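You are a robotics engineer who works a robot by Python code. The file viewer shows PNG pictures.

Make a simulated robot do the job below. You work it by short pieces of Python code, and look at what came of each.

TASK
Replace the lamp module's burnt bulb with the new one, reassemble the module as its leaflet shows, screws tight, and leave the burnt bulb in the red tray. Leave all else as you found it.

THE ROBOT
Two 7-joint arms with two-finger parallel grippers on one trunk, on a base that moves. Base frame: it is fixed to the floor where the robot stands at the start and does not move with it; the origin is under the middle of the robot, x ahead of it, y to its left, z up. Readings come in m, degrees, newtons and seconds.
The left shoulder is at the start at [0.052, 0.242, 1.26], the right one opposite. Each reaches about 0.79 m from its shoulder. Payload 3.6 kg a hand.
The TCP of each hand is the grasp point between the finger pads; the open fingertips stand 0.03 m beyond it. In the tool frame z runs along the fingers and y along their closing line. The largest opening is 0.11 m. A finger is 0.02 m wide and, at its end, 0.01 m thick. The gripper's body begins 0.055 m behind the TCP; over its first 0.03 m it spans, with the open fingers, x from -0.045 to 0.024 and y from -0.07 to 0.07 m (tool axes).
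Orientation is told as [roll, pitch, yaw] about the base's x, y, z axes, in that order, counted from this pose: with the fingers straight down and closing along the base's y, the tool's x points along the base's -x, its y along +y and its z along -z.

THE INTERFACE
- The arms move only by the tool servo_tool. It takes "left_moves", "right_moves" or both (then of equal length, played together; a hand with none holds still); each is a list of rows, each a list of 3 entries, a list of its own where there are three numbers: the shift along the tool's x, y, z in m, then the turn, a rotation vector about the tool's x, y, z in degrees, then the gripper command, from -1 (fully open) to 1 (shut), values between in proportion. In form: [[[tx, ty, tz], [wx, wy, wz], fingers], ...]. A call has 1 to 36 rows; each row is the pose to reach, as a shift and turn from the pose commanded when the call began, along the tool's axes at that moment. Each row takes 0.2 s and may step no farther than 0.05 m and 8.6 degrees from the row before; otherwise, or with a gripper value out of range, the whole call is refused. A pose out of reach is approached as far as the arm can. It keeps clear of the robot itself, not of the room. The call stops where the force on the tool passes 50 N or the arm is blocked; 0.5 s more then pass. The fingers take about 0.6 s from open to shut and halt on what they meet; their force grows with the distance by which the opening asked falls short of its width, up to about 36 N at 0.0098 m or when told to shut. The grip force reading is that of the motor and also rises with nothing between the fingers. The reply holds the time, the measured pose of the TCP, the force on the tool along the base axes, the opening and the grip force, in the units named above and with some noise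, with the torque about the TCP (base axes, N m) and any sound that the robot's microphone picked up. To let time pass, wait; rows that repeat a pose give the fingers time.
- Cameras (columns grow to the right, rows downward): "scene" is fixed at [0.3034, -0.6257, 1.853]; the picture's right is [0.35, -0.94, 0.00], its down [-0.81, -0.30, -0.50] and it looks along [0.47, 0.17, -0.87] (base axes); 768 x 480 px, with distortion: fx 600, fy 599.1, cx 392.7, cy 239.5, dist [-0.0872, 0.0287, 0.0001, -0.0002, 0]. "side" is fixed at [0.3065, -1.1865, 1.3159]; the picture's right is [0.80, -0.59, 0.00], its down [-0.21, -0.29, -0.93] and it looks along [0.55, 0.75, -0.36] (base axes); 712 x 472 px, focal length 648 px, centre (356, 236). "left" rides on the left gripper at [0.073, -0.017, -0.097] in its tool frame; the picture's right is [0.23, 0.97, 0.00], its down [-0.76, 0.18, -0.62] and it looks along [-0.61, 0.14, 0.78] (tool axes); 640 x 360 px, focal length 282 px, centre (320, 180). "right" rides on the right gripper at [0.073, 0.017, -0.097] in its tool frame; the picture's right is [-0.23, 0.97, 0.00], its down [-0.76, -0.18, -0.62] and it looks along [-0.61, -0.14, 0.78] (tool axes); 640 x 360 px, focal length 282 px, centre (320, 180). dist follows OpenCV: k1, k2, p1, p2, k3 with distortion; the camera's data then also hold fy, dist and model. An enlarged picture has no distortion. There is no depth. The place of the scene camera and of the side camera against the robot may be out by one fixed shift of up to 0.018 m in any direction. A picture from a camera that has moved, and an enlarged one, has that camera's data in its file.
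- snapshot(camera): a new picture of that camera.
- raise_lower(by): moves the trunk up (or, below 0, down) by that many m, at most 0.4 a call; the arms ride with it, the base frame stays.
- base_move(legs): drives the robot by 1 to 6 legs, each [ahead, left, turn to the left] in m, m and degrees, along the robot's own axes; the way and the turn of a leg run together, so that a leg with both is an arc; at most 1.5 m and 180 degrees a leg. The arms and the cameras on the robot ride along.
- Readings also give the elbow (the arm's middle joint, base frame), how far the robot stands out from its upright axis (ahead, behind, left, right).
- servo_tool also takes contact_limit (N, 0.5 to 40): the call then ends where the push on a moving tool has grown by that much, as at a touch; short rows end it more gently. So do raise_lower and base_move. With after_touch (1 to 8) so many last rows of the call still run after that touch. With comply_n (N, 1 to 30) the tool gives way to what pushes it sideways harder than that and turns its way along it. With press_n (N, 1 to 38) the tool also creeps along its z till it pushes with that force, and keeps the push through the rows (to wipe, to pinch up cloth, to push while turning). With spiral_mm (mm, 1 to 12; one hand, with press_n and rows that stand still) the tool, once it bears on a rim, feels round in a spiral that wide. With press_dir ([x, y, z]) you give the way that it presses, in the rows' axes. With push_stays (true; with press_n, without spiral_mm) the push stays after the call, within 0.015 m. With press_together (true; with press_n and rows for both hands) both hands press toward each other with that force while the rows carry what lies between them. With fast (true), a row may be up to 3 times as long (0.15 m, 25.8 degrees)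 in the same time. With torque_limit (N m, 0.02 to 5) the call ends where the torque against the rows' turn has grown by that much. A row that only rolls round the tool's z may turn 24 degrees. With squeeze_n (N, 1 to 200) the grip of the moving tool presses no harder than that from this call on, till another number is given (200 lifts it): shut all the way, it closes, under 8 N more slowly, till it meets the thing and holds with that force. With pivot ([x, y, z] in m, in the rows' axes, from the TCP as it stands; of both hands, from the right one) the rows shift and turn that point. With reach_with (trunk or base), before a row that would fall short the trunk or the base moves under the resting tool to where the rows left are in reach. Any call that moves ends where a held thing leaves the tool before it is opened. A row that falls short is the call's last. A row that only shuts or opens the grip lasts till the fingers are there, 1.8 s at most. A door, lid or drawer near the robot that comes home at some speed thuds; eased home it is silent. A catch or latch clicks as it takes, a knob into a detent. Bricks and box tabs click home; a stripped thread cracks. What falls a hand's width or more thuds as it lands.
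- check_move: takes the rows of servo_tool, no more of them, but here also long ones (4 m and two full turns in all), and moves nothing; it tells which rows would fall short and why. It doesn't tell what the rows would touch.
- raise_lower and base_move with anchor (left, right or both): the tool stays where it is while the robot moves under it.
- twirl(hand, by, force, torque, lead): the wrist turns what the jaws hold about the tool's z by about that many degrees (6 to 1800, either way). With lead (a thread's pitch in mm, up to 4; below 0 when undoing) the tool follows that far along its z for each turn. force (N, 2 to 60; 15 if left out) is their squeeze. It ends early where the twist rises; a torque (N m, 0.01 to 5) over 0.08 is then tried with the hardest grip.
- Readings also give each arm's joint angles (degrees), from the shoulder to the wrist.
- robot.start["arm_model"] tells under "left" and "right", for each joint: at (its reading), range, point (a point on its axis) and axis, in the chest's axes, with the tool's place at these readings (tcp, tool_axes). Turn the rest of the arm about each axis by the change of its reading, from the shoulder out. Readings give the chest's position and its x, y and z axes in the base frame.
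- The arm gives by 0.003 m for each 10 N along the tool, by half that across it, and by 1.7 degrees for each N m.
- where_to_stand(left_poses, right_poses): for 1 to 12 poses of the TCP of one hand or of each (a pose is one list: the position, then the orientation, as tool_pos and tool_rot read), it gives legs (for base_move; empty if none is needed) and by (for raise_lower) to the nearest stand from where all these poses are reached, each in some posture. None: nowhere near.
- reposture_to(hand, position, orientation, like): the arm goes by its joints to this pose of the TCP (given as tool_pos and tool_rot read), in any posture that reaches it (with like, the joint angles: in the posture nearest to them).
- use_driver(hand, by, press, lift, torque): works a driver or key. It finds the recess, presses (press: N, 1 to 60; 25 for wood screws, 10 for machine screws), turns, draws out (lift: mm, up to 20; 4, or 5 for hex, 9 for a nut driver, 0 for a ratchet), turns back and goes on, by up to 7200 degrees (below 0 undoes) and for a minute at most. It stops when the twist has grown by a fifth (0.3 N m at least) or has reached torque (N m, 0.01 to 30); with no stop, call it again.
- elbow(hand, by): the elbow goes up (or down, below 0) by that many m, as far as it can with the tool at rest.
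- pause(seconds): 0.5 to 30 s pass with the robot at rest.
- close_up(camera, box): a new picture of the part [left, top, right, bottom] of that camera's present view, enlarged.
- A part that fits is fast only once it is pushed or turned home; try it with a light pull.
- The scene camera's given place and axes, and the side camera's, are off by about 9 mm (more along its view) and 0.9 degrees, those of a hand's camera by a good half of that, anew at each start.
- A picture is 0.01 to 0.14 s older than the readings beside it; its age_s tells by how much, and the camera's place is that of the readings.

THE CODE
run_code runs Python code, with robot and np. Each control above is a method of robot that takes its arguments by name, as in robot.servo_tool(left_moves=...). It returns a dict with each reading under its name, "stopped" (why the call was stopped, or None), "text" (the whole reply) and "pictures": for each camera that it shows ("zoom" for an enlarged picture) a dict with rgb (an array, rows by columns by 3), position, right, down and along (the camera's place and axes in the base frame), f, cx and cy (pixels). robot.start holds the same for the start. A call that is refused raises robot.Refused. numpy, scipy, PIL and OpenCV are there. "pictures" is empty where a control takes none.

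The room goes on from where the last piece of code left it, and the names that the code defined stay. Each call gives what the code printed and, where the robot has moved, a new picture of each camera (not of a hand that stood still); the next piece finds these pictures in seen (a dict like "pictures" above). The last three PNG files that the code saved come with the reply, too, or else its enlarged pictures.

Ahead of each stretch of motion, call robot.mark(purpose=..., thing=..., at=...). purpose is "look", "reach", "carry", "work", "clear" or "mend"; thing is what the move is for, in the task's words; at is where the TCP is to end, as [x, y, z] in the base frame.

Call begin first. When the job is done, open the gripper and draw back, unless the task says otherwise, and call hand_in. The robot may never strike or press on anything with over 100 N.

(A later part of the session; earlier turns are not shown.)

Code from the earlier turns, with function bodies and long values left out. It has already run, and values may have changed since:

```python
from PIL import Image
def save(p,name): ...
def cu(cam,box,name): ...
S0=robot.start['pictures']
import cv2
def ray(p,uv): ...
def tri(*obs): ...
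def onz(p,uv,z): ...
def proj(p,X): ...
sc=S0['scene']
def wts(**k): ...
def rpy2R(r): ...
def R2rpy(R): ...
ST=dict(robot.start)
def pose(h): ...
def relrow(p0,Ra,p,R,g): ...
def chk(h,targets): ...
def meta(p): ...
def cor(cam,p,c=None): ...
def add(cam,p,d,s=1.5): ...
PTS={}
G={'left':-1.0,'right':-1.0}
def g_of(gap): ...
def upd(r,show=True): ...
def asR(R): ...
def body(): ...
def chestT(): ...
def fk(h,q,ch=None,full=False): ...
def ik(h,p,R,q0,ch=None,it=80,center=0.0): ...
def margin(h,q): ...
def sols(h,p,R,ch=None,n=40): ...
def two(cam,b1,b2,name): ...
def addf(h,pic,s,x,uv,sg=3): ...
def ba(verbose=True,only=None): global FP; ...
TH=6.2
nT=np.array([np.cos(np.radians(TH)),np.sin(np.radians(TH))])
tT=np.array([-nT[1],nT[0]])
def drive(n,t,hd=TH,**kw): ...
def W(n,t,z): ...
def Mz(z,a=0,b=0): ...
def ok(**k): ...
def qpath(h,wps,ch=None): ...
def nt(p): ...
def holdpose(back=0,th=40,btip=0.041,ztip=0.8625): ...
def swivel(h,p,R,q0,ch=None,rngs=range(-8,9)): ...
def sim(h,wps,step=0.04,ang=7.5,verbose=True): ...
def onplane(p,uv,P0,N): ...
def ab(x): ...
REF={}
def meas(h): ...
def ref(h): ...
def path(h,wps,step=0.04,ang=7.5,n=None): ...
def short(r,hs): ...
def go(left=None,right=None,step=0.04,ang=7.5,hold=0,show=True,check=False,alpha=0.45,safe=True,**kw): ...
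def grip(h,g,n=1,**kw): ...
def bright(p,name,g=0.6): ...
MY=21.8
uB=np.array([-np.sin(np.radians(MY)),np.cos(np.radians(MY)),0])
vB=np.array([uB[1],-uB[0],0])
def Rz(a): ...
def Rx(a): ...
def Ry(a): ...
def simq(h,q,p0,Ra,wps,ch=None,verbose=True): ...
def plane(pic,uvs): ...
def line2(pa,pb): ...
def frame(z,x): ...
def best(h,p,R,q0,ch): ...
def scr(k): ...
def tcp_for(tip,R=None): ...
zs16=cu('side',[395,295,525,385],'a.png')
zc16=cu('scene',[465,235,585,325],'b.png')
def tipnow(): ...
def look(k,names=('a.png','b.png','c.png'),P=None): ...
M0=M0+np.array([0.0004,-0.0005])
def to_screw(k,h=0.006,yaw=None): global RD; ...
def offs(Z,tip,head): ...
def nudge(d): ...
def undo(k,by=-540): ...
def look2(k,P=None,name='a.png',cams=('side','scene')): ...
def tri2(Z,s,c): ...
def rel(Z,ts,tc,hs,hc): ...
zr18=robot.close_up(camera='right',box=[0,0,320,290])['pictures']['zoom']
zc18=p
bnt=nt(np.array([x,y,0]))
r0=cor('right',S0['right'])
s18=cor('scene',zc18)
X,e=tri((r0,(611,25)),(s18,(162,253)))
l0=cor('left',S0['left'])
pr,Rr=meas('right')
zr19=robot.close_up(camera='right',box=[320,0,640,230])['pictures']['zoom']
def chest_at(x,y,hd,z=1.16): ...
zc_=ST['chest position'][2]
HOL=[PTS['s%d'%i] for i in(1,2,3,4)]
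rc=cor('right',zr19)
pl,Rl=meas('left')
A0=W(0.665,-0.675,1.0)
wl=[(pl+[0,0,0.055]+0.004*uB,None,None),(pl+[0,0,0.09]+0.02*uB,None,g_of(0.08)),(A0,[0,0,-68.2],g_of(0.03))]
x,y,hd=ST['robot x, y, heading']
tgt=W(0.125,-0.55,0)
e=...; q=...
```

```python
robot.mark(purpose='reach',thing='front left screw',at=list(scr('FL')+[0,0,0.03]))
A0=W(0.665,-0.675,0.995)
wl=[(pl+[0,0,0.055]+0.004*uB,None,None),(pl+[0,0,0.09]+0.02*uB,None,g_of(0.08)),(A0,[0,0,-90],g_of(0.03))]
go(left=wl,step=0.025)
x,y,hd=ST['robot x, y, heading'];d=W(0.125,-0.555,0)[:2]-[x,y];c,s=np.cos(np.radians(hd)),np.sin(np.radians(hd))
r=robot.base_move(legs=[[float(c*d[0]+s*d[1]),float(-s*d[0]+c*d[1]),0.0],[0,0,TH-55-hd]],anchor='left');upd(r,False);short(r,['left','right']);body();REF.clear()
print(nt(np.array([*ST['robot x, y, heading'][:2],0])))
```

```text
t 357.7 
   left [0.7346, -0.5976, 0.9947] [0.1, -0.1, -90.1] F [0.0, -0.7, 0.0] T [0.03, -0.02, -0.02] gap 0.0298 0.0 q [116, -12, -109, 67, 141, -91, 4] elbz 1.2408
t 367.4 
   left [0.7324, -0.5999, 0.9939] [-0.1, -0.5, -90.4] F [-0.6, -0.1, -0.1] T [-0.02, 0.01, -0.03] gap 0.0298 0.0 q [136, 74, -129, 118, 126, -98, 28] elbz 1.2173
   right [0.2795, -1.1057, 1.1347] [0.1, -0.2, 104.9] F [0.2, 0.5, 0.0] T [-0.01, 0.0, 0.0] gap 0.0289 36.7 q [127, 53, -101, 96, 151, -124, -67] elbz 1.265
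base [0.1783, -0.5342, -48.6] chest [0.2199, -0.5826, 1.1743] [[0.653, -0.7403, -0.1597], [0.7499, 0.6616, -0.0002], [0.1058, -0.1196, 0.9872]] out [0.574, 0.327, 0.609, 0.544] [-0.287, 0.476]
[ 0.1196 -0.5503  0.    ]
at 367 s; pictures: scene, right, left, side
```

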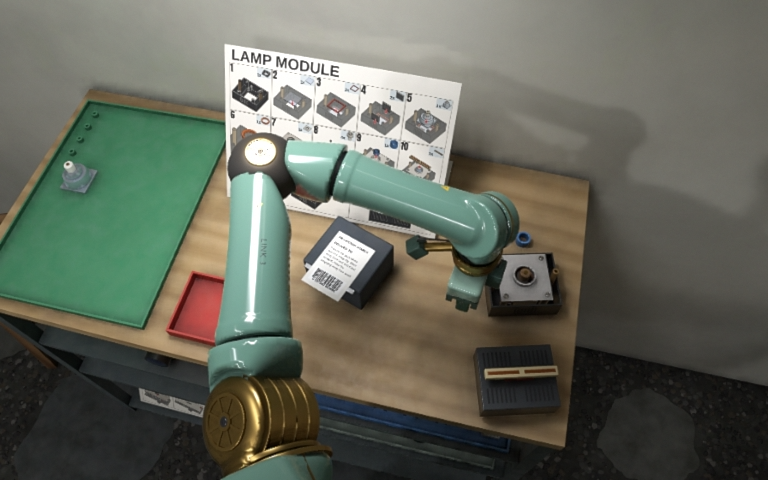

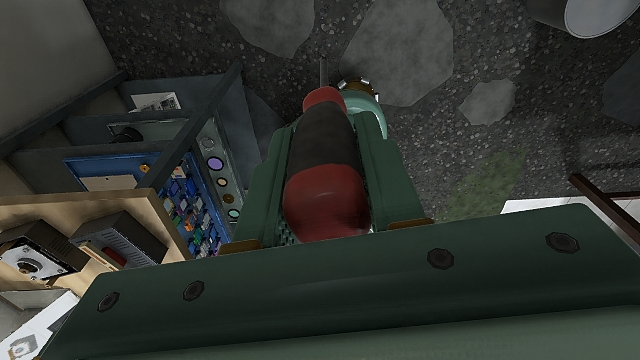

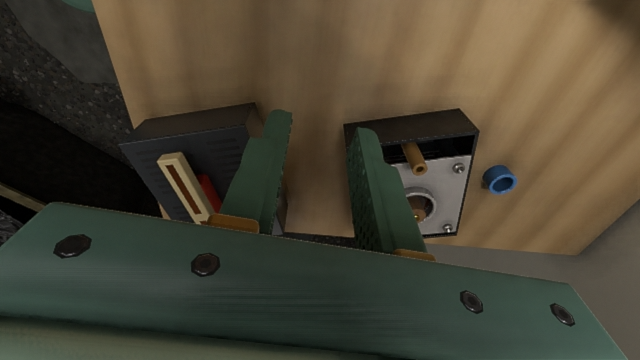

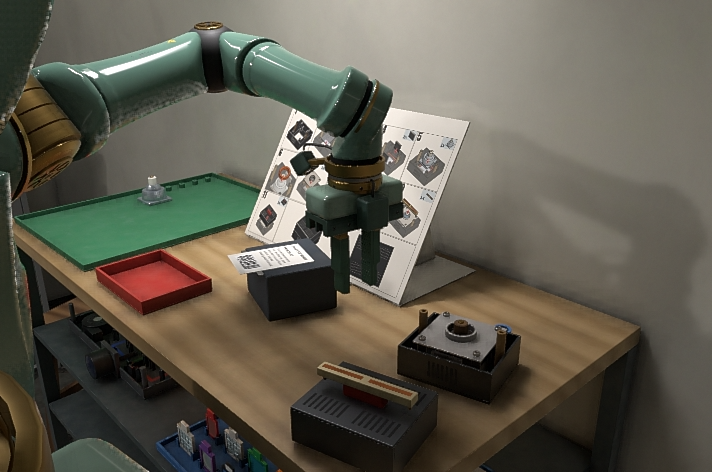

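```python
rc=cor('right',seen['right']);x,y,hd=ST['robot x, y, heading']
for z in(0.08,0.15):
    print(z,[(Rz(-hd)@(onz(rc,uv,z)-[x,y,0]))[:2].round(2) for uv in[(337,83),(355,75),(372,84),(388,120)]])
zs20=robot.close_up(camera='side',box=[395,295,525,385])['pictures']['zoom'];zc20=robot.close_up(camera='scene',box=[465,235,585,325])['pictures']['zoom']
def track(ref,new,uv,r=14,s=22):
    a=cv2.cvtColor(ref['rgb'],cv2.COLOR_RGB2GRAY).astype(np.float32);b=cv2.cvtColor(new['rgb'],cv2.COLOR_RGB2GRAY).astype(np.float32)
    u,v=int(uv[0]),int(uv[1]);t=a[v-r:v+r+1,u-r:u+r+1];w=b[v-r-s:v+r+s+1,u-r-s:u+r+s+1]
    m=cv2.matchTemplate(w,t,cv2.TM_CCOEFF_NORMED);j,i=np.unravel_index(m.argmax(),m.shape)
    def sub(a,b,c): return 0.5*(a-c)/(a-2*b+c)
    di=sub(*m[j,i-1:i+2]) if 0<i<2*s else 0;dj=sub(*m[j-1:j+2,i]) if 0<j<2*s else 0
    return np.array([uv[0]+i-s+di,uv[1]+j-s+dj]),m.max()
MREF=M0-np.array([0.0004,-0.0005]);MYREF=21.8
def module_pose(zs=None,zc=None,setit=True):
    global M0,MY,uB,vB
    zs=zs or robot.close_up(camera='side',box=[395,295,525,385])['pictures']['zoom'];zc=zc or robot.close_up(camera='scene',box=[465,235,585,325])['pictures']['zoom']
    A=[];B=[]
    for cam,rf,nw,l in(('side',zs16,zs,[((166,84),.9193),((577,194),.9193),((528,417),.8912),((668,212),.8912),((218,91),.8912),((40,266),.8912)]),('scene',zc16,zc,[((228,203),.9193),((548,194),.9193),((584,372),.8912),((529,95),.8912),((205,384),.8912),((170,105),.8912)])):
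        for uv,z in l:
            try: q,sc_=track(rf,nw,uv)
            except Exception: continue
            if sc_>0.88: A.append(onz(cor(cam,rf),uv,z)[:2]);B.append(onz(cor(cam,nw),q,z)[:2])
    A=np.array(A);B=np.array(B);keep=np.ones(len(A),bool)
    for it in range(3):
        a=A[keep]-A[keep].mean(0);b=B[keep]-B[keep].mean(0);th=np.arctan2((a[:,0]*b[:,1]-a[:,1]*b[:,0]).sum(),(a*b).sum());R2=Rz(np.degrees(th))[:2,:2]
        t=B[keep].mean(0)-R2@A[keep].mean(0);e=np.linalg.norm(A@R2.T+t-B,axis=1);keep=e<max(0.0005,2*np.median(e))
    m=R2@MREF+t;print('module',m,'yaw %.2f'%(MYREF+np.degrees(th)),'moved',(m-M0).round(4),'n',keep.sum(),'res %.4f'%e[keep].max())
    if setit:
        M0=m;MY=MYREF+np.degrees(th);uB=np.array([-np.sin(np.radians(MY)),np.cos(np.radians(MY)),0]);vB=np.array([uB[1],-uB[0],0])
module_pose(zs20,zc20)
YL=MY-90
go(left=[(scr('FL')+[0,0,0.062],[0,0,YL],g_of(0.02)),(scr('FL')+[0,0,0.037],None,None)],step=0.025)
def lookL(P,name='a.png',marks=(),box=(250,80,410,170),g=0.7):
    z=robot.close_up(camera='left',box=list(box))['pictures']['zoom'];zc=cor('left',z)
    im=(255*(z['rgb']/255.)**g).astype(np.uint8).copy()
    for X,col in[(P,(0,255,0))]+[(m,(255,0,0)) for m in marks]:
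        b=proj(zc,X);print('pred',b.round(0));cv2.drawMarker(im,tuple(int(round(x)) for x in b),col,cv2.MARKER_CROSS,9,1)
    Image.fromarray(im).save(name);return z
print(meas('left')[0]-scr('FL'))
zl20=lookL(scr('FL')+[0,0,0.001])
```

```text
0.08 [array([ 0.19, -0.14]), array([ 0.17, -0.22]), array([ 0.1 , -0.25]), array([-0.08, -0.22])]
0.15 [array([ 0.22, -0.16]), array([ 0.2 , -0.23]), array([ 0.13, -0.26]), array([-0.04, -0.23])]
module [ 0.8344 -0.6842] yaw 21.59 moved [-0.0003  0.0011] n 10 res 0.0002
t 369.0 
   left [0.7891, -0.6635, 0.9393] [0.1, 0.4, -68.5] F [-0.3, 0.9, 0.8] T [-0.02, -0.03, 0.02] gap 0.02 0.0 q [119, 60, -124, 97, 123, -86, 38] elbz 1.2123
[0.0014 0.0005 0.0363]
pred [281. 208.]
at 369 s; pictures: scene, left, side, a.png
```

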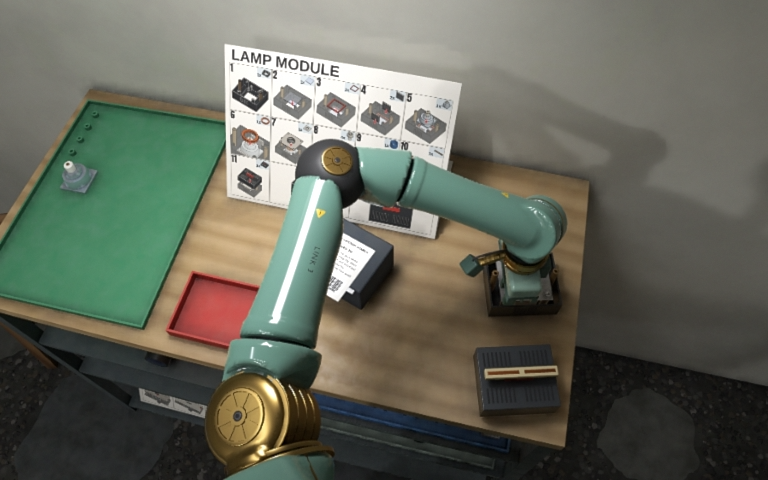

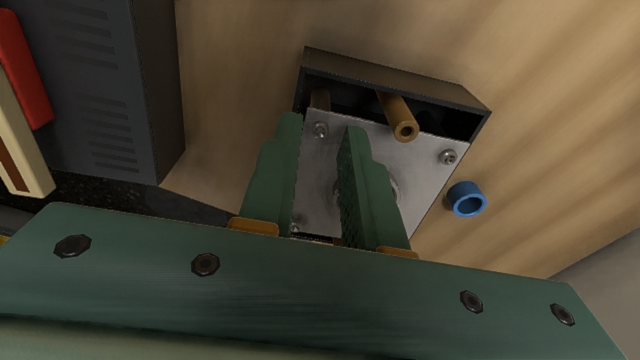

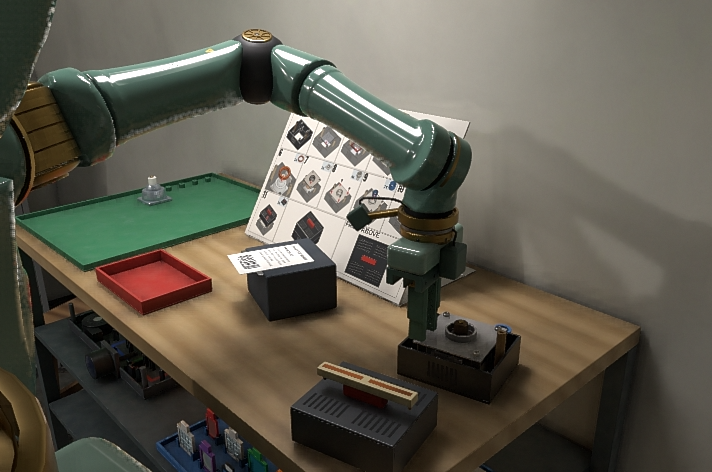

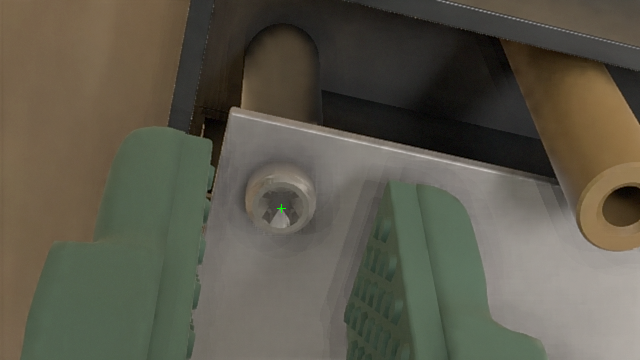

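```python
go(left=[(scr('FL')+[0,0,0.031],[0,0,YL],g_of(0.018)),(scr('FL')+[0,0,0.0235],None,None)],step=0.002,contact_limit=2.5)
print(meas('left')[0]-scr('FL'))
robot.mark(purpose='work',thing='front left screw (spin it out)',at=list(meas('left')[0]))
p0=meas('left')[0]
if np.hypot(*(p0-scr('FL'))[:2])<0.002 and p0[2]<0.9305:
    r=robot.twirl(hand='left',by=-1800,lead=-0.8);upd(r,False);short(r,['left']);REF.clear();print(meas('left')[0]-p0)
zl21=lookL(scr('FL')+[0,0,0.004]);zs21=cu('side',[395,310,455,350],'b.png')
```

```text
t 371.1 STOP: stopped in row 8 (left hand): the force on the tool changed by as much as was asked; the commanded pose now li
   left [0.7892, -0.6627, 0.9304] [0.0, 0.0, -68.4] F [1.0, -0.5, 2.0] T [0.0, -0.05, 0.05] gap 0.0187 0.1 q [118, 60, -124, 97, 121, -85, 38] elbz 1.2047
[0.0015 0.0013 0.0274]
t 438.8 STOP: it has come off its thread and is still held
   left [0.7896, -0.6613, 0.94] [0.6, 0.3, 52.9] F [0.6, -0.7, -0.3] T [0.03, 0.02, 0.02] gap 0.0075 25.0 q [96, 64, -91, 98, 121, -104, 167] elbz 1.1507
  > fingers rolled: -1020.0
  > strokes: 7
  > stopped: it has come off its thread and is still held
[0.0004 0.0014 0.0096]
pred [283. 208.]
at 439 s; pictures: scene, left, side, a.png, b.png
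```

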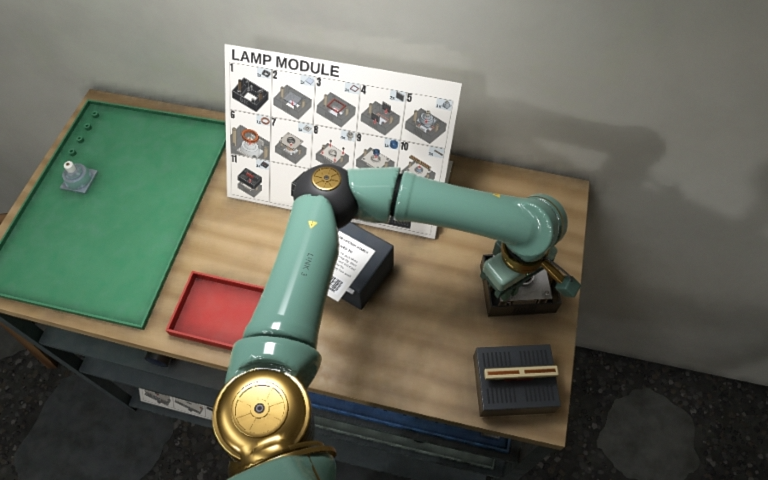

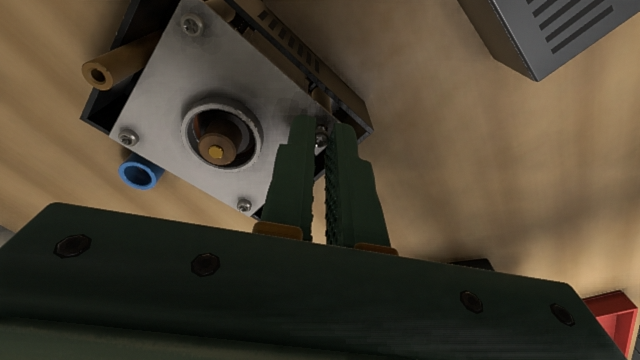

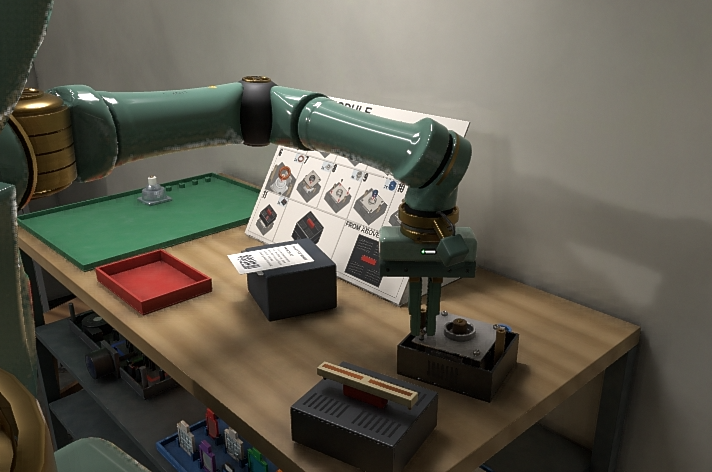

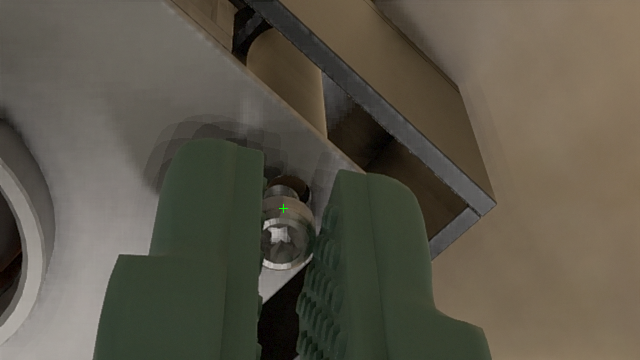

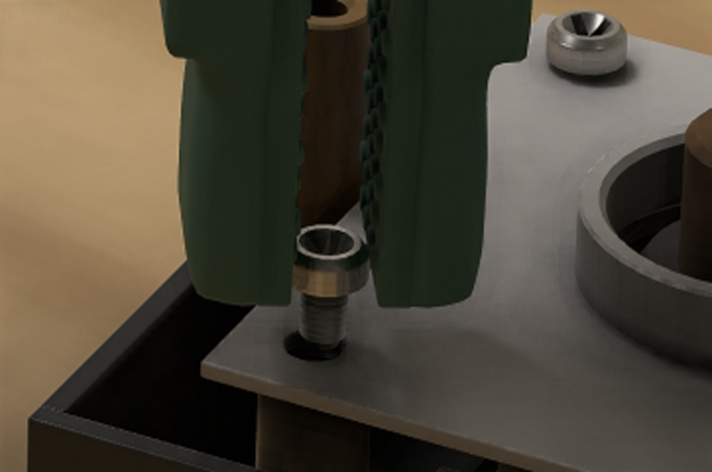

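```python
p,R=meas('left')
X,e=tri((cor('left',zl21),(281,238)),(cor('side',zs21),(329,241)));print('head in tool',R.T@(X-p),e)
s_=cor('side',zs21);N=np.array([*(X-s_['position'])[:2],0]);N/=np.linalg.norm(N)
for nm,uv in[('under',(326,286)),('tip',(323,340))]: print(nm,R.T@(onplane(s_,uv,X,N)-p))
module_pose()
def drive(n,t,**kw):
    x,y,h=ST['robot x, y, heading'];d=n*nT+t*tT-np.array([x,y]);c,s=np.cos(np.radians(h)),np.sin(np.radians(h))
    turn=TH-55-h;turn=0.0 if abs(turn)<1.5 else turn
    r=upd(robot.base_move(legs=[[float(c*d[0]+s*d[1]),float(-s*d[0]+c*d[1]),float(turn)]],**kw),False);REF.clear();short(r,['left']);b=np.array(ST['robot x, y, heading'][:2]);print('base n,t %.3f %.3f'%(b@nT,b@tT),ST['robot x, y, heading'][2],ST['chest position'][2]);return r
robot.mark(purpose='carry',thing='front left screw',at=list(HOL[3]+[0,0,0.03]))
go(left=[(p+[0,0,0.03],None,None),(W(0.68,-0.62,1.0),[0,0,10],None)],step=0.03)
drive(0.155,0.0)
w=[(W(0.76,0.08,1.0),[0,0,6],None),(W(0.90,0.18,0.97),None,None),(HOL[3]+[0,0,0.055],None,None)]
sim('left',w);print(ok(left=w))
```

```text
head in tool [ 0.0017 -0.0005  0.0279] [0.0001, 0.0001]
under [ 0.0017 -0.0005  0.0334]
tip [ 0.0016 -0.0004  0.04  ]
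module [ 0.8353 -0.6817] yaw 23.20 moved [0.0009 0.0026] n 4 res 0.0000
t 440.9 
   left [0.7393, -0.5465, 1.0005] [0.2, -0.2, 10.0] F [-0.9, 0.0, 0.2] T [0.0, 0.06, -0.01] gap 0.0176 0.1 q [100, 87, -84, 122, 132, -116, 132] elbz 1.1635
t 444.8 
   left [0.7045, 0.0085, 1.0002] [0.3, -0.2, 10.3] F [-0.8, -0.2, 1.0] T [0.05, 0.04, 0.0] gap 0.0176 0.0 q [100, 87, -84, 122, 132, -116, 132] elbz 1.1644
base n,t 0.145 -0.004 -48.4 1.164
sim left min elbow [0.609 0.295 1.151] end elbow [0.672 0.209 1.154] margin 21 err 0.0000 q [ 104.   86. -110.   42.  131.  -95.   38.]
True
at 445 s; pictures: scene, right, left, side, 245_zoom.png, 246_zoom.png
```

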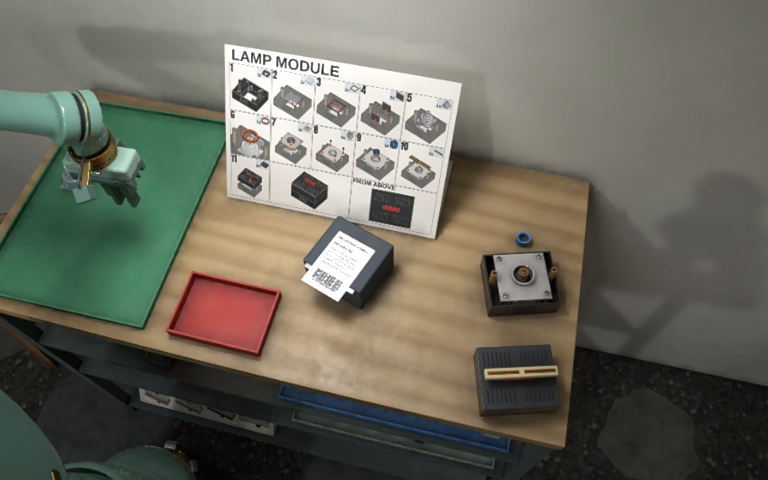

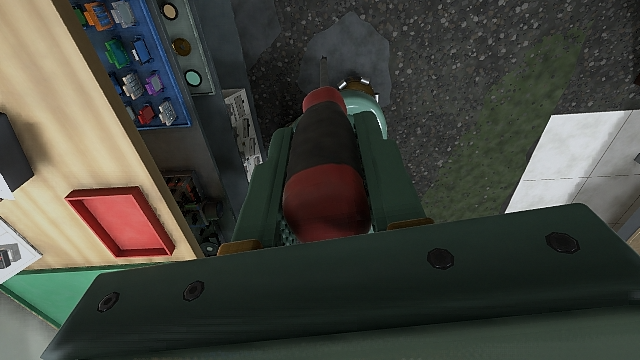

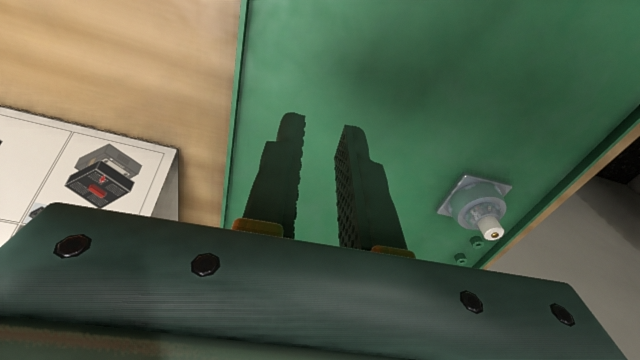

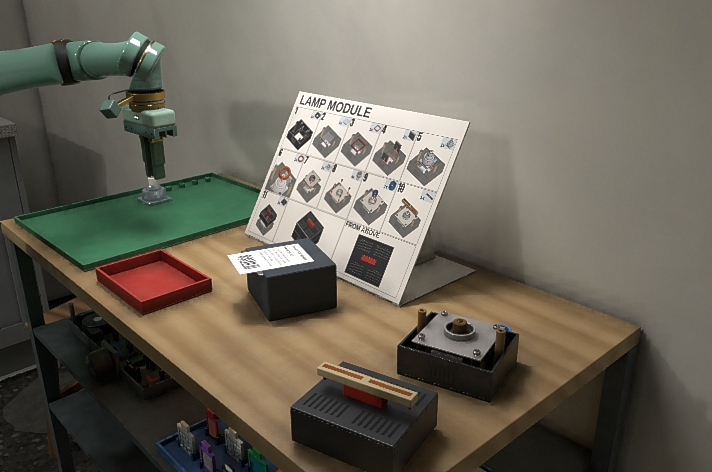

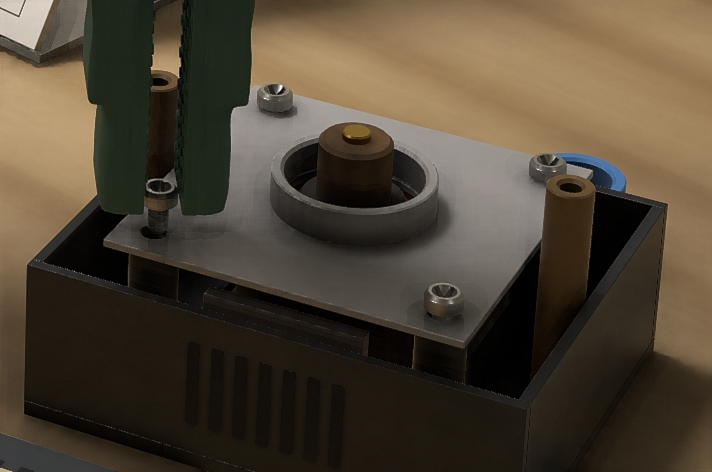

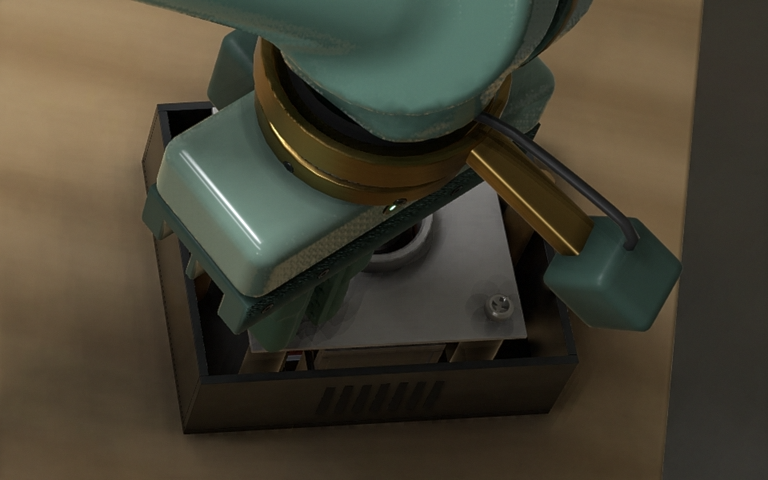

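```python
zs22=cu('side',[395,295,525,385],'a.png');zc22=cu('scene',[465,235,585,325],'b.png')
module_pose(zs22,zc22)
zl22=cu('left',[400,160,560,280],'c.png')
```

```text
module [ 0.8353 -0.6817] yaw 23.20 moved [-0.0001  0.    ] n 10 res 0.0001
at 445 s; pictures: a.png, b.png, c.png
```

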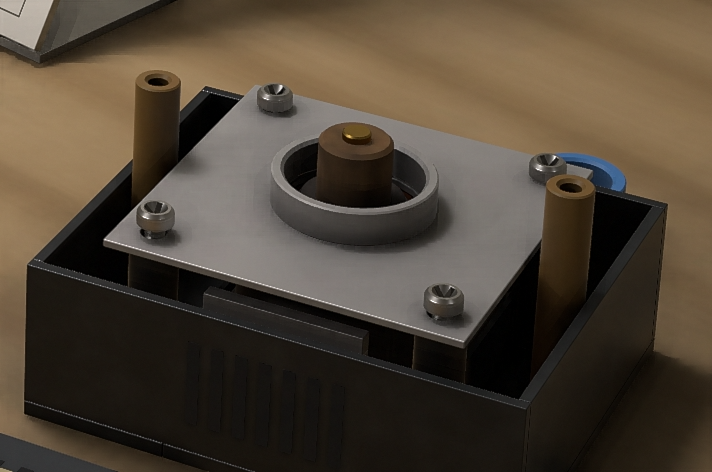

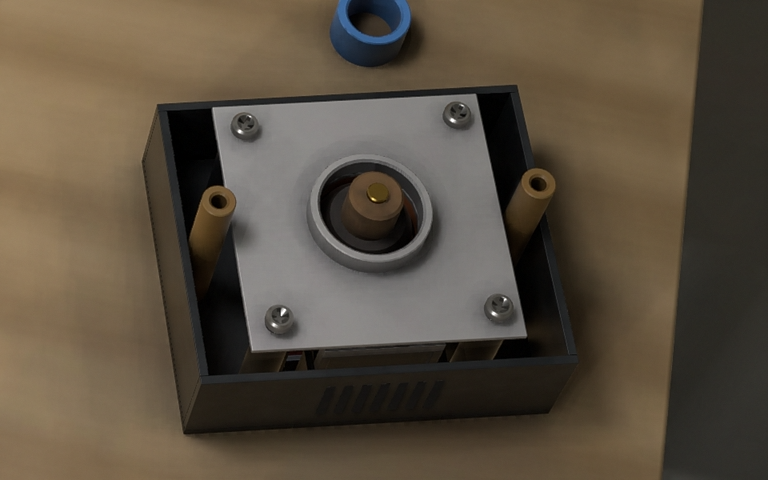

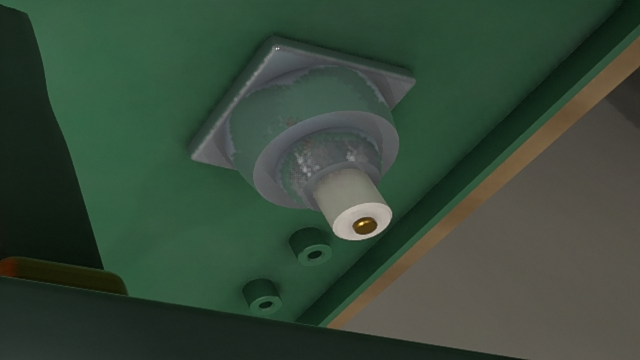

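```python
add('left',zl22,{'s1':(315,254),'s2':(266,305),'bulbtop':(365,226),'bFR':(275,40),'bFL':(414,80),'bBR':(191,155)},1.5)
def twirl(h,**k):
    r=robot.twirl(hand=h,**k);upd(r,False);short(r,[h]);REF.clear()
    G[h]=1.0 if ST[h+'_grip_force']>3 else g_of(ST[h+'_finger_gap']);return r
def headpos(zs,zc,us,uc):
    X,e=tri((cor('side',zs),us),(cor('scene',zc),uc));print(ab(X),e);return X
HF=headpos(zs22,zc22,(156,208),(281,316))
robot.mark(purpose='mend',thing='front left screw (take it again)',at=list(HF+[0,0,0.026]))
drive(0.148,-0.55)
go(left=[(HF+[0,0,0.065],[0,0,-20],g_of(0.019)),(HF+[0,0,0.034],None,None)],step=0.025)
print(meas('left')[0]-HF)
zl23=lookL(HF)
```

```text
[-0.0362  0.0361  0.9063] [0.0001, 0.0001]
t 450.5 
   left [0.7704, -0.5274, 0.9989] [0.4, -0.1, 10.6] F [-0.7, -0.2, 0.6] T [-0.02, -0.06, -0.03] gap 0.0176 0.1 q [100, 87, -84, 122, 132, -117, 132] elbz 1.164
base n,t 0.151 -0.548 -48.2 1.1631
t 452.5 
   left [0.7885, -0.6648, 0.9396] [-0.4, 0.1, -19.9] F [0.3, 0.1, -0.1] T [0.07, 0.01, -0.02] gap 0.0186 0.0 q [89, 62, -82, 103, 120, -108, 103] elbz 1.134
[ 0.0007 -0.002   0.0333]
pred [288. 224.]
at 452 s; pictures: scene, right, left, side, a.png
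```

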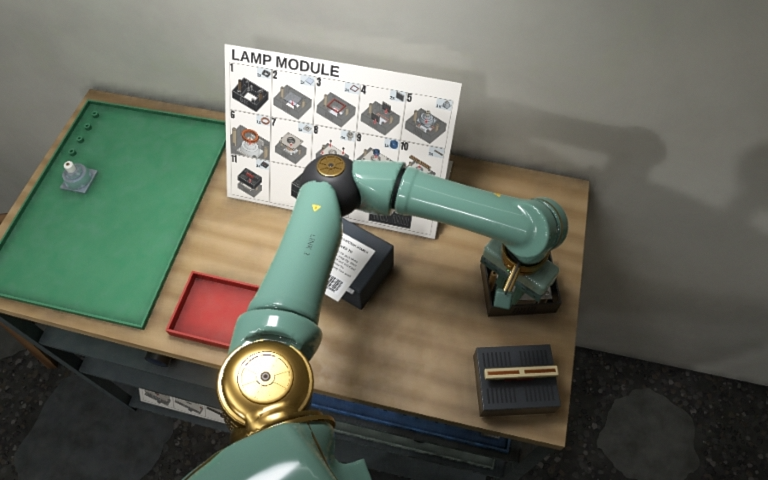

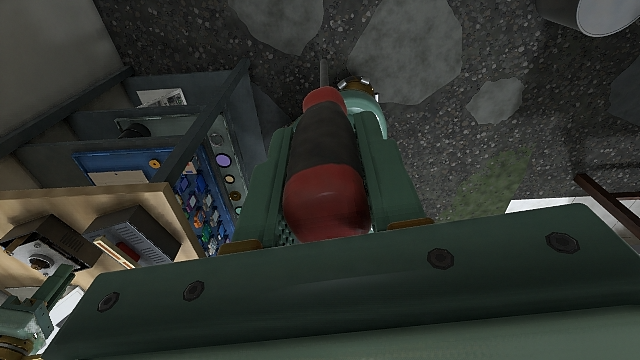

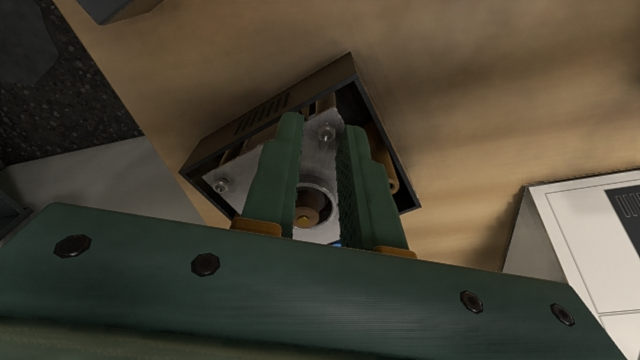

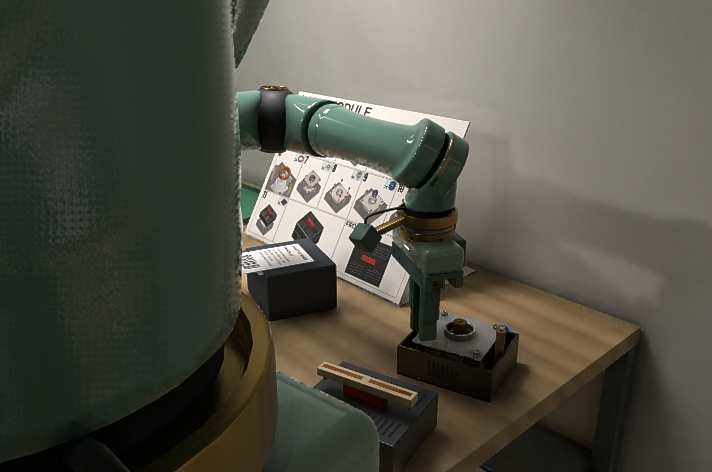

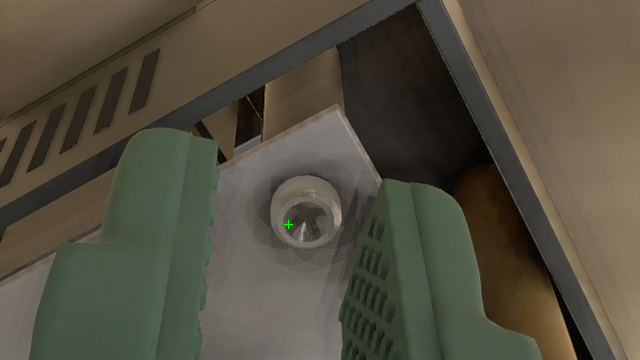

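```python
def seeL(z,uv,zz):
    X=onz(cor('left',z),uv,zz);p,R=meas('left');print('seen',X,'in tool',R.T@(X-p));return X
X=seeL(zl23,(306,221),0.9063);OFF=X-HF;print(OFF)
REF['left']=meas('left')
go(left=[(X+[0,0,0.031],[0,0,-20],None),(X+[0,0,0.0255],None,None)],step=0.004)
print(meas('left')[0]-X)
grip('left',1.0,n=3,squeeze_n=18)
p,R=meas('left')
go(left=[(p+[0,0,0.012],None,None)],step=0.003)
zl24=lookL(p+[0,0,0.012]+R@[0,0,0.0255]);zs24=cu('side',[395,305,455,345],'b.png')
```

```text
seen [ 0.7876 -0.6604  0.9063] in tool [0.0023 0.0041 0.0333]
[-0.0002  0.0024  0.    ]
t 453.5 
   left [0.7876, -0.6591, 0.9317] [0.0, -0.2, -20.2] F [0.0, 0.6, 0.7] T [0.0, -0.01, -0.05] gap 0.0186 0.2 q [88, 63, -82, 104, 118, -107, 103] elbz 1.1327
[-0.      0.0013  0.0254]
t 454.7 
   left [0.7879, -0.659, 0.9314] [0.1, -0.1, -20.3] F [-0.3, -0.8, -0.2] T [0.0, 0.01, 0.04] gap 0.0081 23.0 q [88, 63, -82, 104, 118, -107, 103] elbz 1.1327
t 456.1 
   left [0.7876, -0.6592, 0.9458] [0.1, -0.1, -20.3] F [0.3, 0.4, 0.2] T [-0.04, -0.01, -0.02] gap 0.0081 23.7 q [90, 63, -82, 104, 120, -109, 103] elbz 1.1369
pred [271. 238.]
at 456 s; pictures: scene, left, side, a.png, b.png
```

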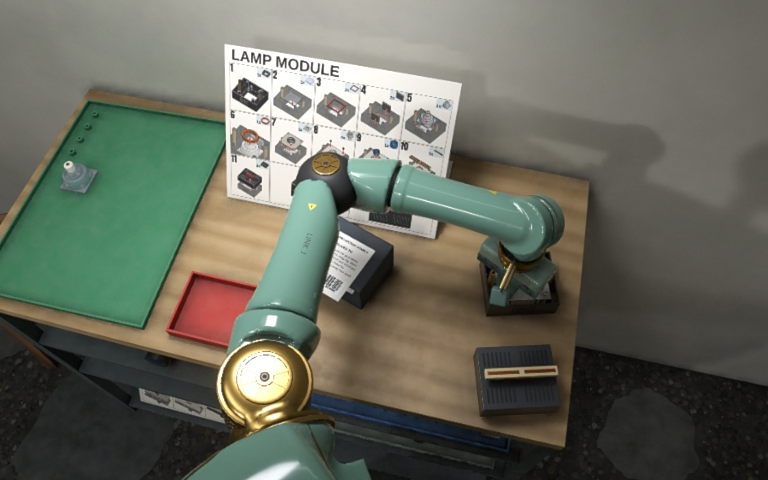

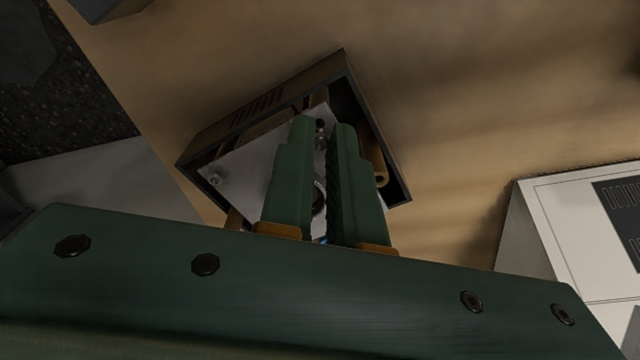

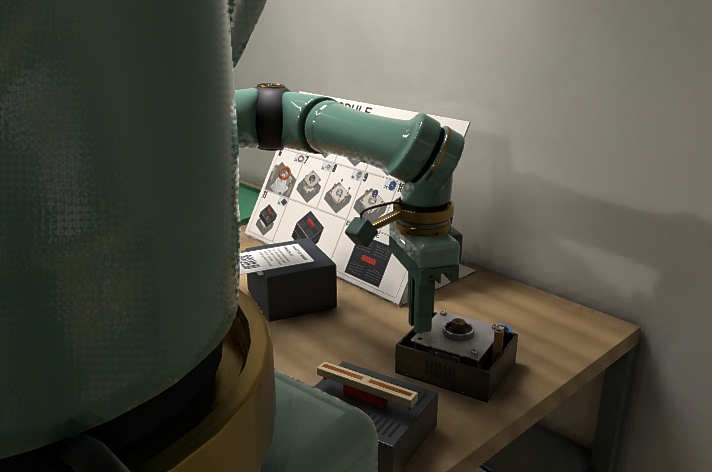

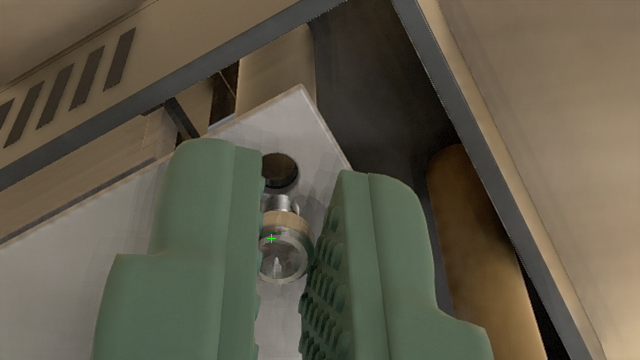

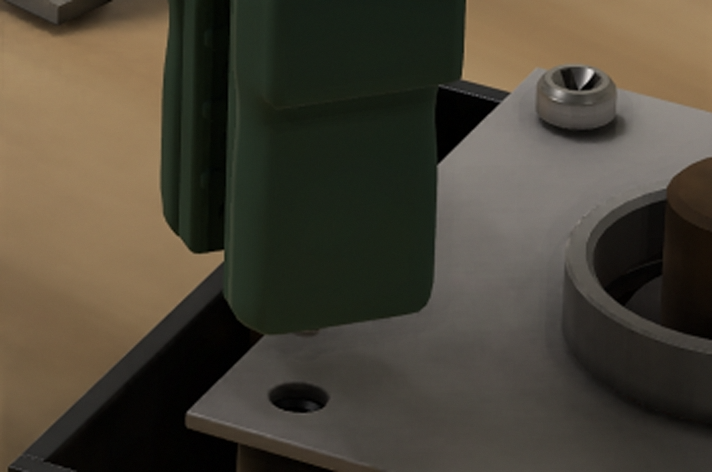

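```python
def intool(z,uv,zt):
    p,R=meas('left');X=onplane(cor('left',z),uv,p+R[:,2]*zt,R[:,2]);return R.T@(X-p)
SCR=intool(zl24,(281,259),0.0252);print(SCR)
RH_=rpy2R([0,0,6])
def to_holder(i,h=0.006,base=True):
    P=HOL[i];robot.mark(purpose='carry',thing='screw to its holder',at=list(P+[0,0,0.03]))
    p,R=meas('left')
    go(left=[(p+[0,0,0.02],None,None),(W(0.69,-0.64,0.995),RH_,None)],step=0.035,show=False)
    drive(0.155,0.0)
    tg=P+[0,0,h]-RH_@(SCR+[0,0,0.012])
    go(left=[(W(0.76,0.06,0.995),RH_,None),(W(nt(P)[0]-0.01,0.18,0.96),None,None),(tg+[0,0,0.015],None,None),(tg,None,None)],step=0.035)
    p,R=meas('left');print('tip-hole',p+R@(SCR+[0,0,0.012])-P)
    return lookL(P,marks=[p+R@(SCR+[0,0,0.012])])
zl25=to_holder(3)
zs25=cu('side',[180,155,240,195],'b.png')
```

```text
[-0.0012  0.0018  0.0252]
t 461.9 
   left [0.6906, -0.0085, 0.9949] [0.1, -0.1, 6.2] F [0.5, 0.6, 0.0] T [-0.02, 0.01, -0.03] gap 0.0081 23.2 q [98, 82, -84, 123, 131, -116, 133] elbz 1.1637
base n,t 0.150 0.005 -47.8 1.1645
t 465.0 
   left [0.9307, 0.2893, 0.9058] [0.2, 0.0, 6.2] F [0.5, 0.2, -0.2] T [-0.01, -0.02, 0.03] gap 0.0081 23.1 q [91, 85, -97, 45, 128, -93, 40] elbz 1.1509
tip-hole [ 0.0008 -0.0012  0.0063]
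pred [296. 198.]
pred [286. 223.]
at 465 s; pictures: scene, right, left, side, a.png, b.png
```

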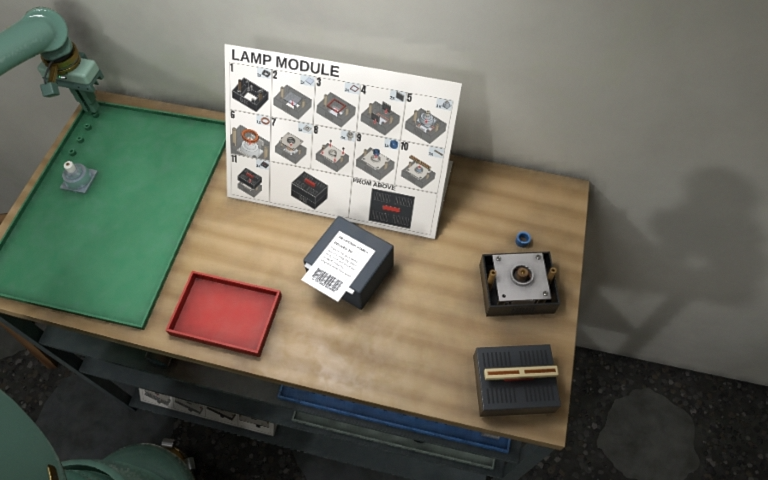

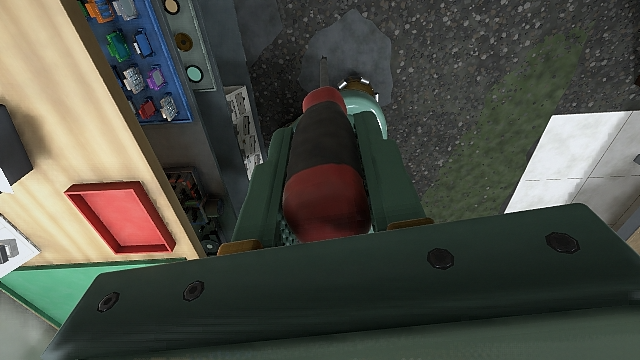

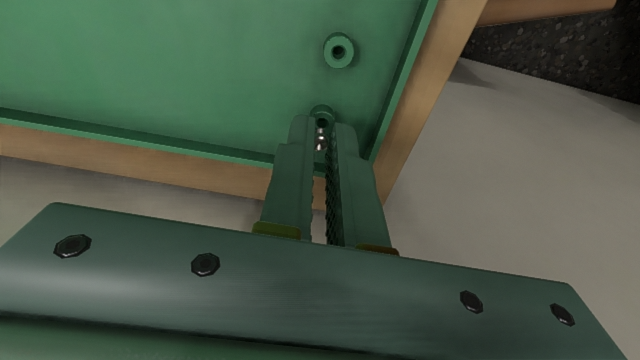

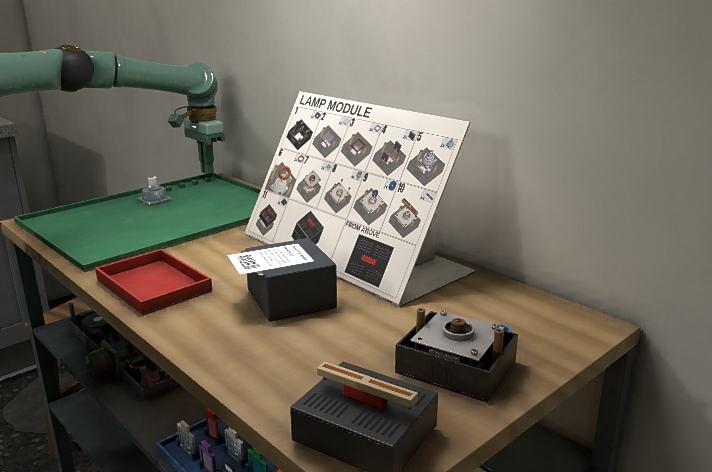

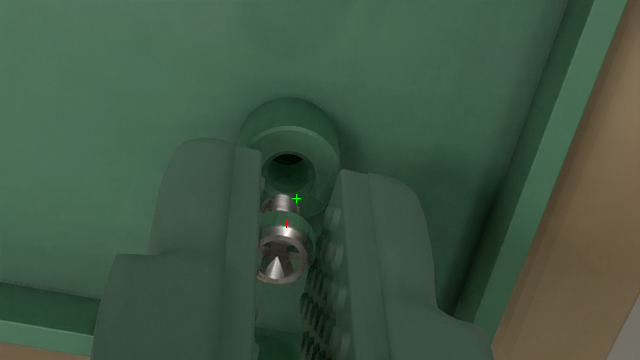

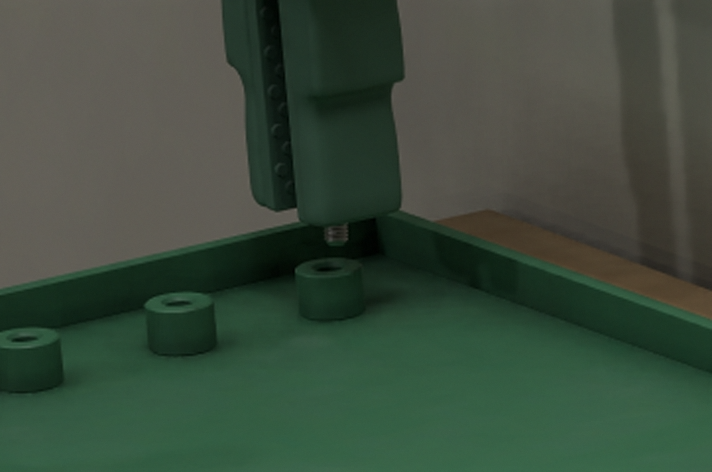

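```python
def relLS(zl,zs,tl,ts,hl,hs):
    a,b=cor('left',zl),cor('side',zs);T,e=tri((a,tl),(b,ts));Hh,e2=tri((a,hl),(b,hs));print('tip-hole',T-Hh,e,e2,'hole',Hh);return T-Hh
d=relLS(zl25,zs25,(282,211),(336,243),(289,175),(329,266))
p,R=meas('left');print('left cam only',onz(cor('left',zl25),(282,211),0.8625+0.0055)-onz(cor('left',zl25),(289,175),0.8625))
def insert(d,depth=0.0085):
    p,R=meas('left');REF['left']=(p,R);q=p-np.array([d[0],d[1],0])
    go(left=[(q-[0,0,max(0,d[2]-0.003)],None,None),(q-[0,0,d[2]+depth],None,None)],step=0.0015,contact_limit=2.5)
    p2,_=meas('left');print('went',p2-p,'in by %.4f'%(p[2]-p2[2]-d[2]));return p[2]-p2[2]-d[2]
insert(d)
zl26=lookL(HOL[3]);zs26=cu('side',[180,155,240,195],'b.png')
```

```text
tip-hole [0.0025 0.0002 0.0047] [0.0012, 0.0012] [0.0015, 0.0015] hole [0.9297 0.2902 0.8624]
left cam only [ 0.0025 -0.      0.0055]
t 467.4 STOP: stopped in row 9 (left hand): the force on the tool changed by as much as was asked; the commanded pose now li
   left [0.9277, 0.2901, 0.8972] [0.2, -0.1, 6.2] F [0.3, 2.1, -0.4] T [0.05, 0.01, -0.01] gap 0.0081 23.2 q [90, 86, -98, 46, 129, -91, 40] elbz 1.1509
went [-0.003   0.0008 -0.0086] in by 0.0039
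pred [294. 235.]
at 467 s; pictures: scene, left, side, a.png, b.png
```

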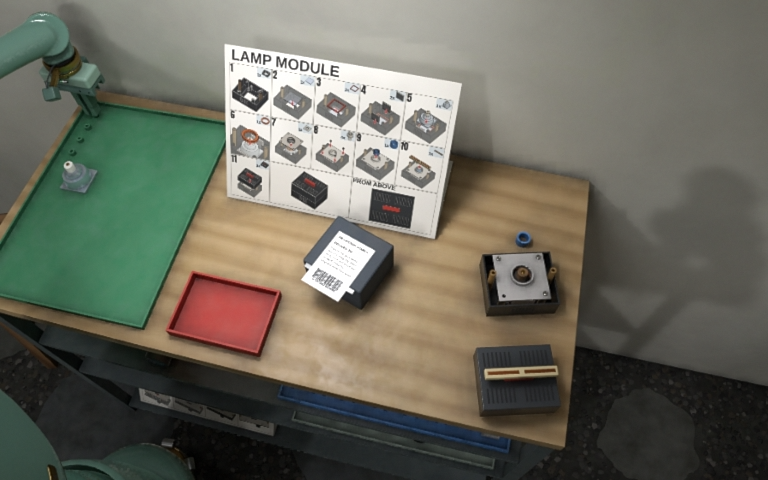

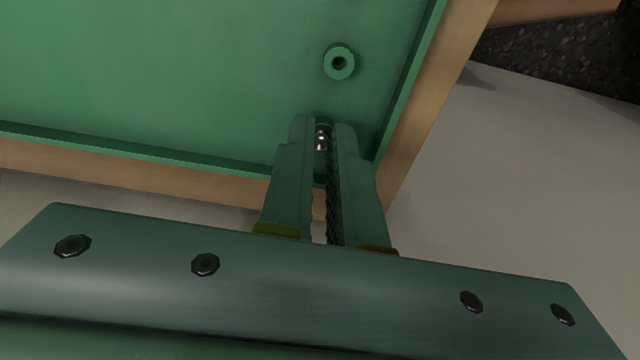

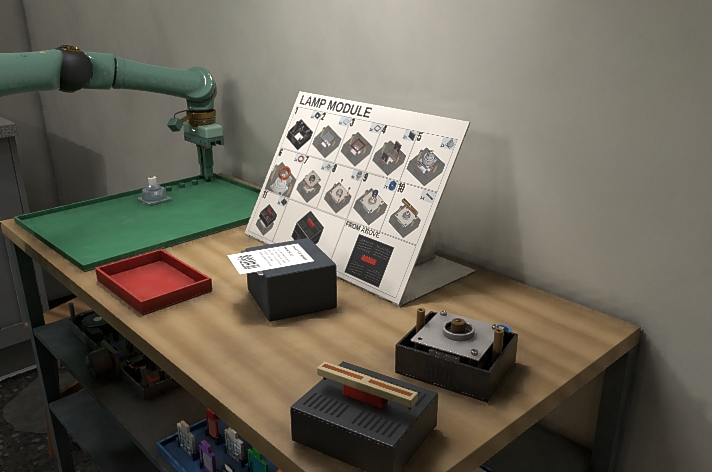

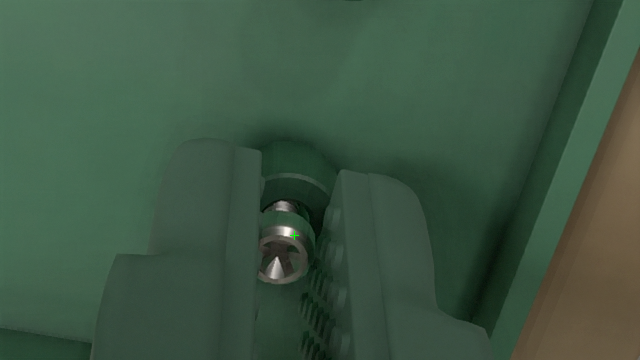

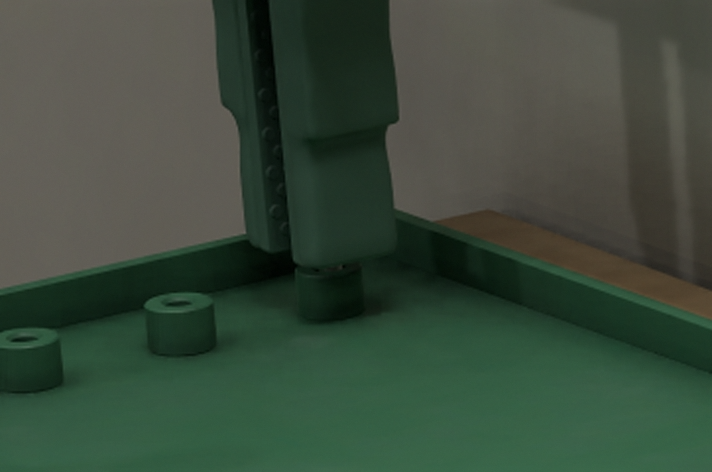

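```python
HP_={}
def leave_holder(i):
    p,R=meas('left');HP_[i]=(p.copy(),SCR.copy())
    robot.mark(purpose='clear',thing='screw in its holder',at=list(p+[0,0,0.06]))
    grip('left',g_of(0.019))
    go(left=[(p+[0,0,0.03],None,None),(W(nt(p)[0]-0.02,0.17,0.97),None,None),(W(0.76,0.06,0.995),None,None),(W(0.70,-0.12,0.995),[0,0,-45],None)],step=0.04,show=False)
def to_screwL(k,zt=0.9040,yaw=-60):
    robot.mark(purpose='reach',thing='screw '+k,at=list(scr(k)+[0,0,0.027]))
    drive(0.15,-0.55 if k in('FL','BL') else -0.58)
    module_pose()
    P=scr(k);P[2]=zt
    go(left=[(P+[0,0,0.07],[0,0,yaw],g_of(0.019)),(P+[0,0,0.034],None,None)],step=0.03)
    print(meas('left')[0]-P);return lookL(P)
leave_holder(3)
zs27=cu('side',[150,160,240,220],'b.png')
zl27=to_screwL('BL')
```

```text
t 468.2 
   left [0.9273, 0.2897, 0.8971] [0.2, 0.0, 6.2] F [0.1, -0.1, 0.5] T [-0.02, -0.03, 0.04] gap 0.0188 0.1 q [90, 86, -98, 46, 128, -91, 40] elbz 1.1494
t 478.0 
   left [0.7621, -0.6041, 0.9961] [0.0, -0.3, -45.2] F [0.1, -0.7, -0.2] T [0.03, 0.03, 0.01] gap 0.0188 0.1 q [94, 75, -80, 116, 129, -116, 82] elbz 1.1615
base n,t 0.146 -0.553 -48.4 1.1672
module [ 0.8344 -0.6798] yaw 22.33 moved [-0.0009  0.0018] n 8 res 0.0001
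t 479.7 
   left [0.8554, -0.6314, 0.9364] [0.0, 0.1, -60.0] F [-0.7, 0.5, -0.1] T [0.0, -0.02, -0.02] gap 0.0188 0.1 q [84, 65, -77, 91, 118, -108, 48] elbz 1.131
[0.0014 0.0014 0.0324]
pred [275. 231.]
at 480 s; pictures: scene, right, left, side, b.png, a.png
```

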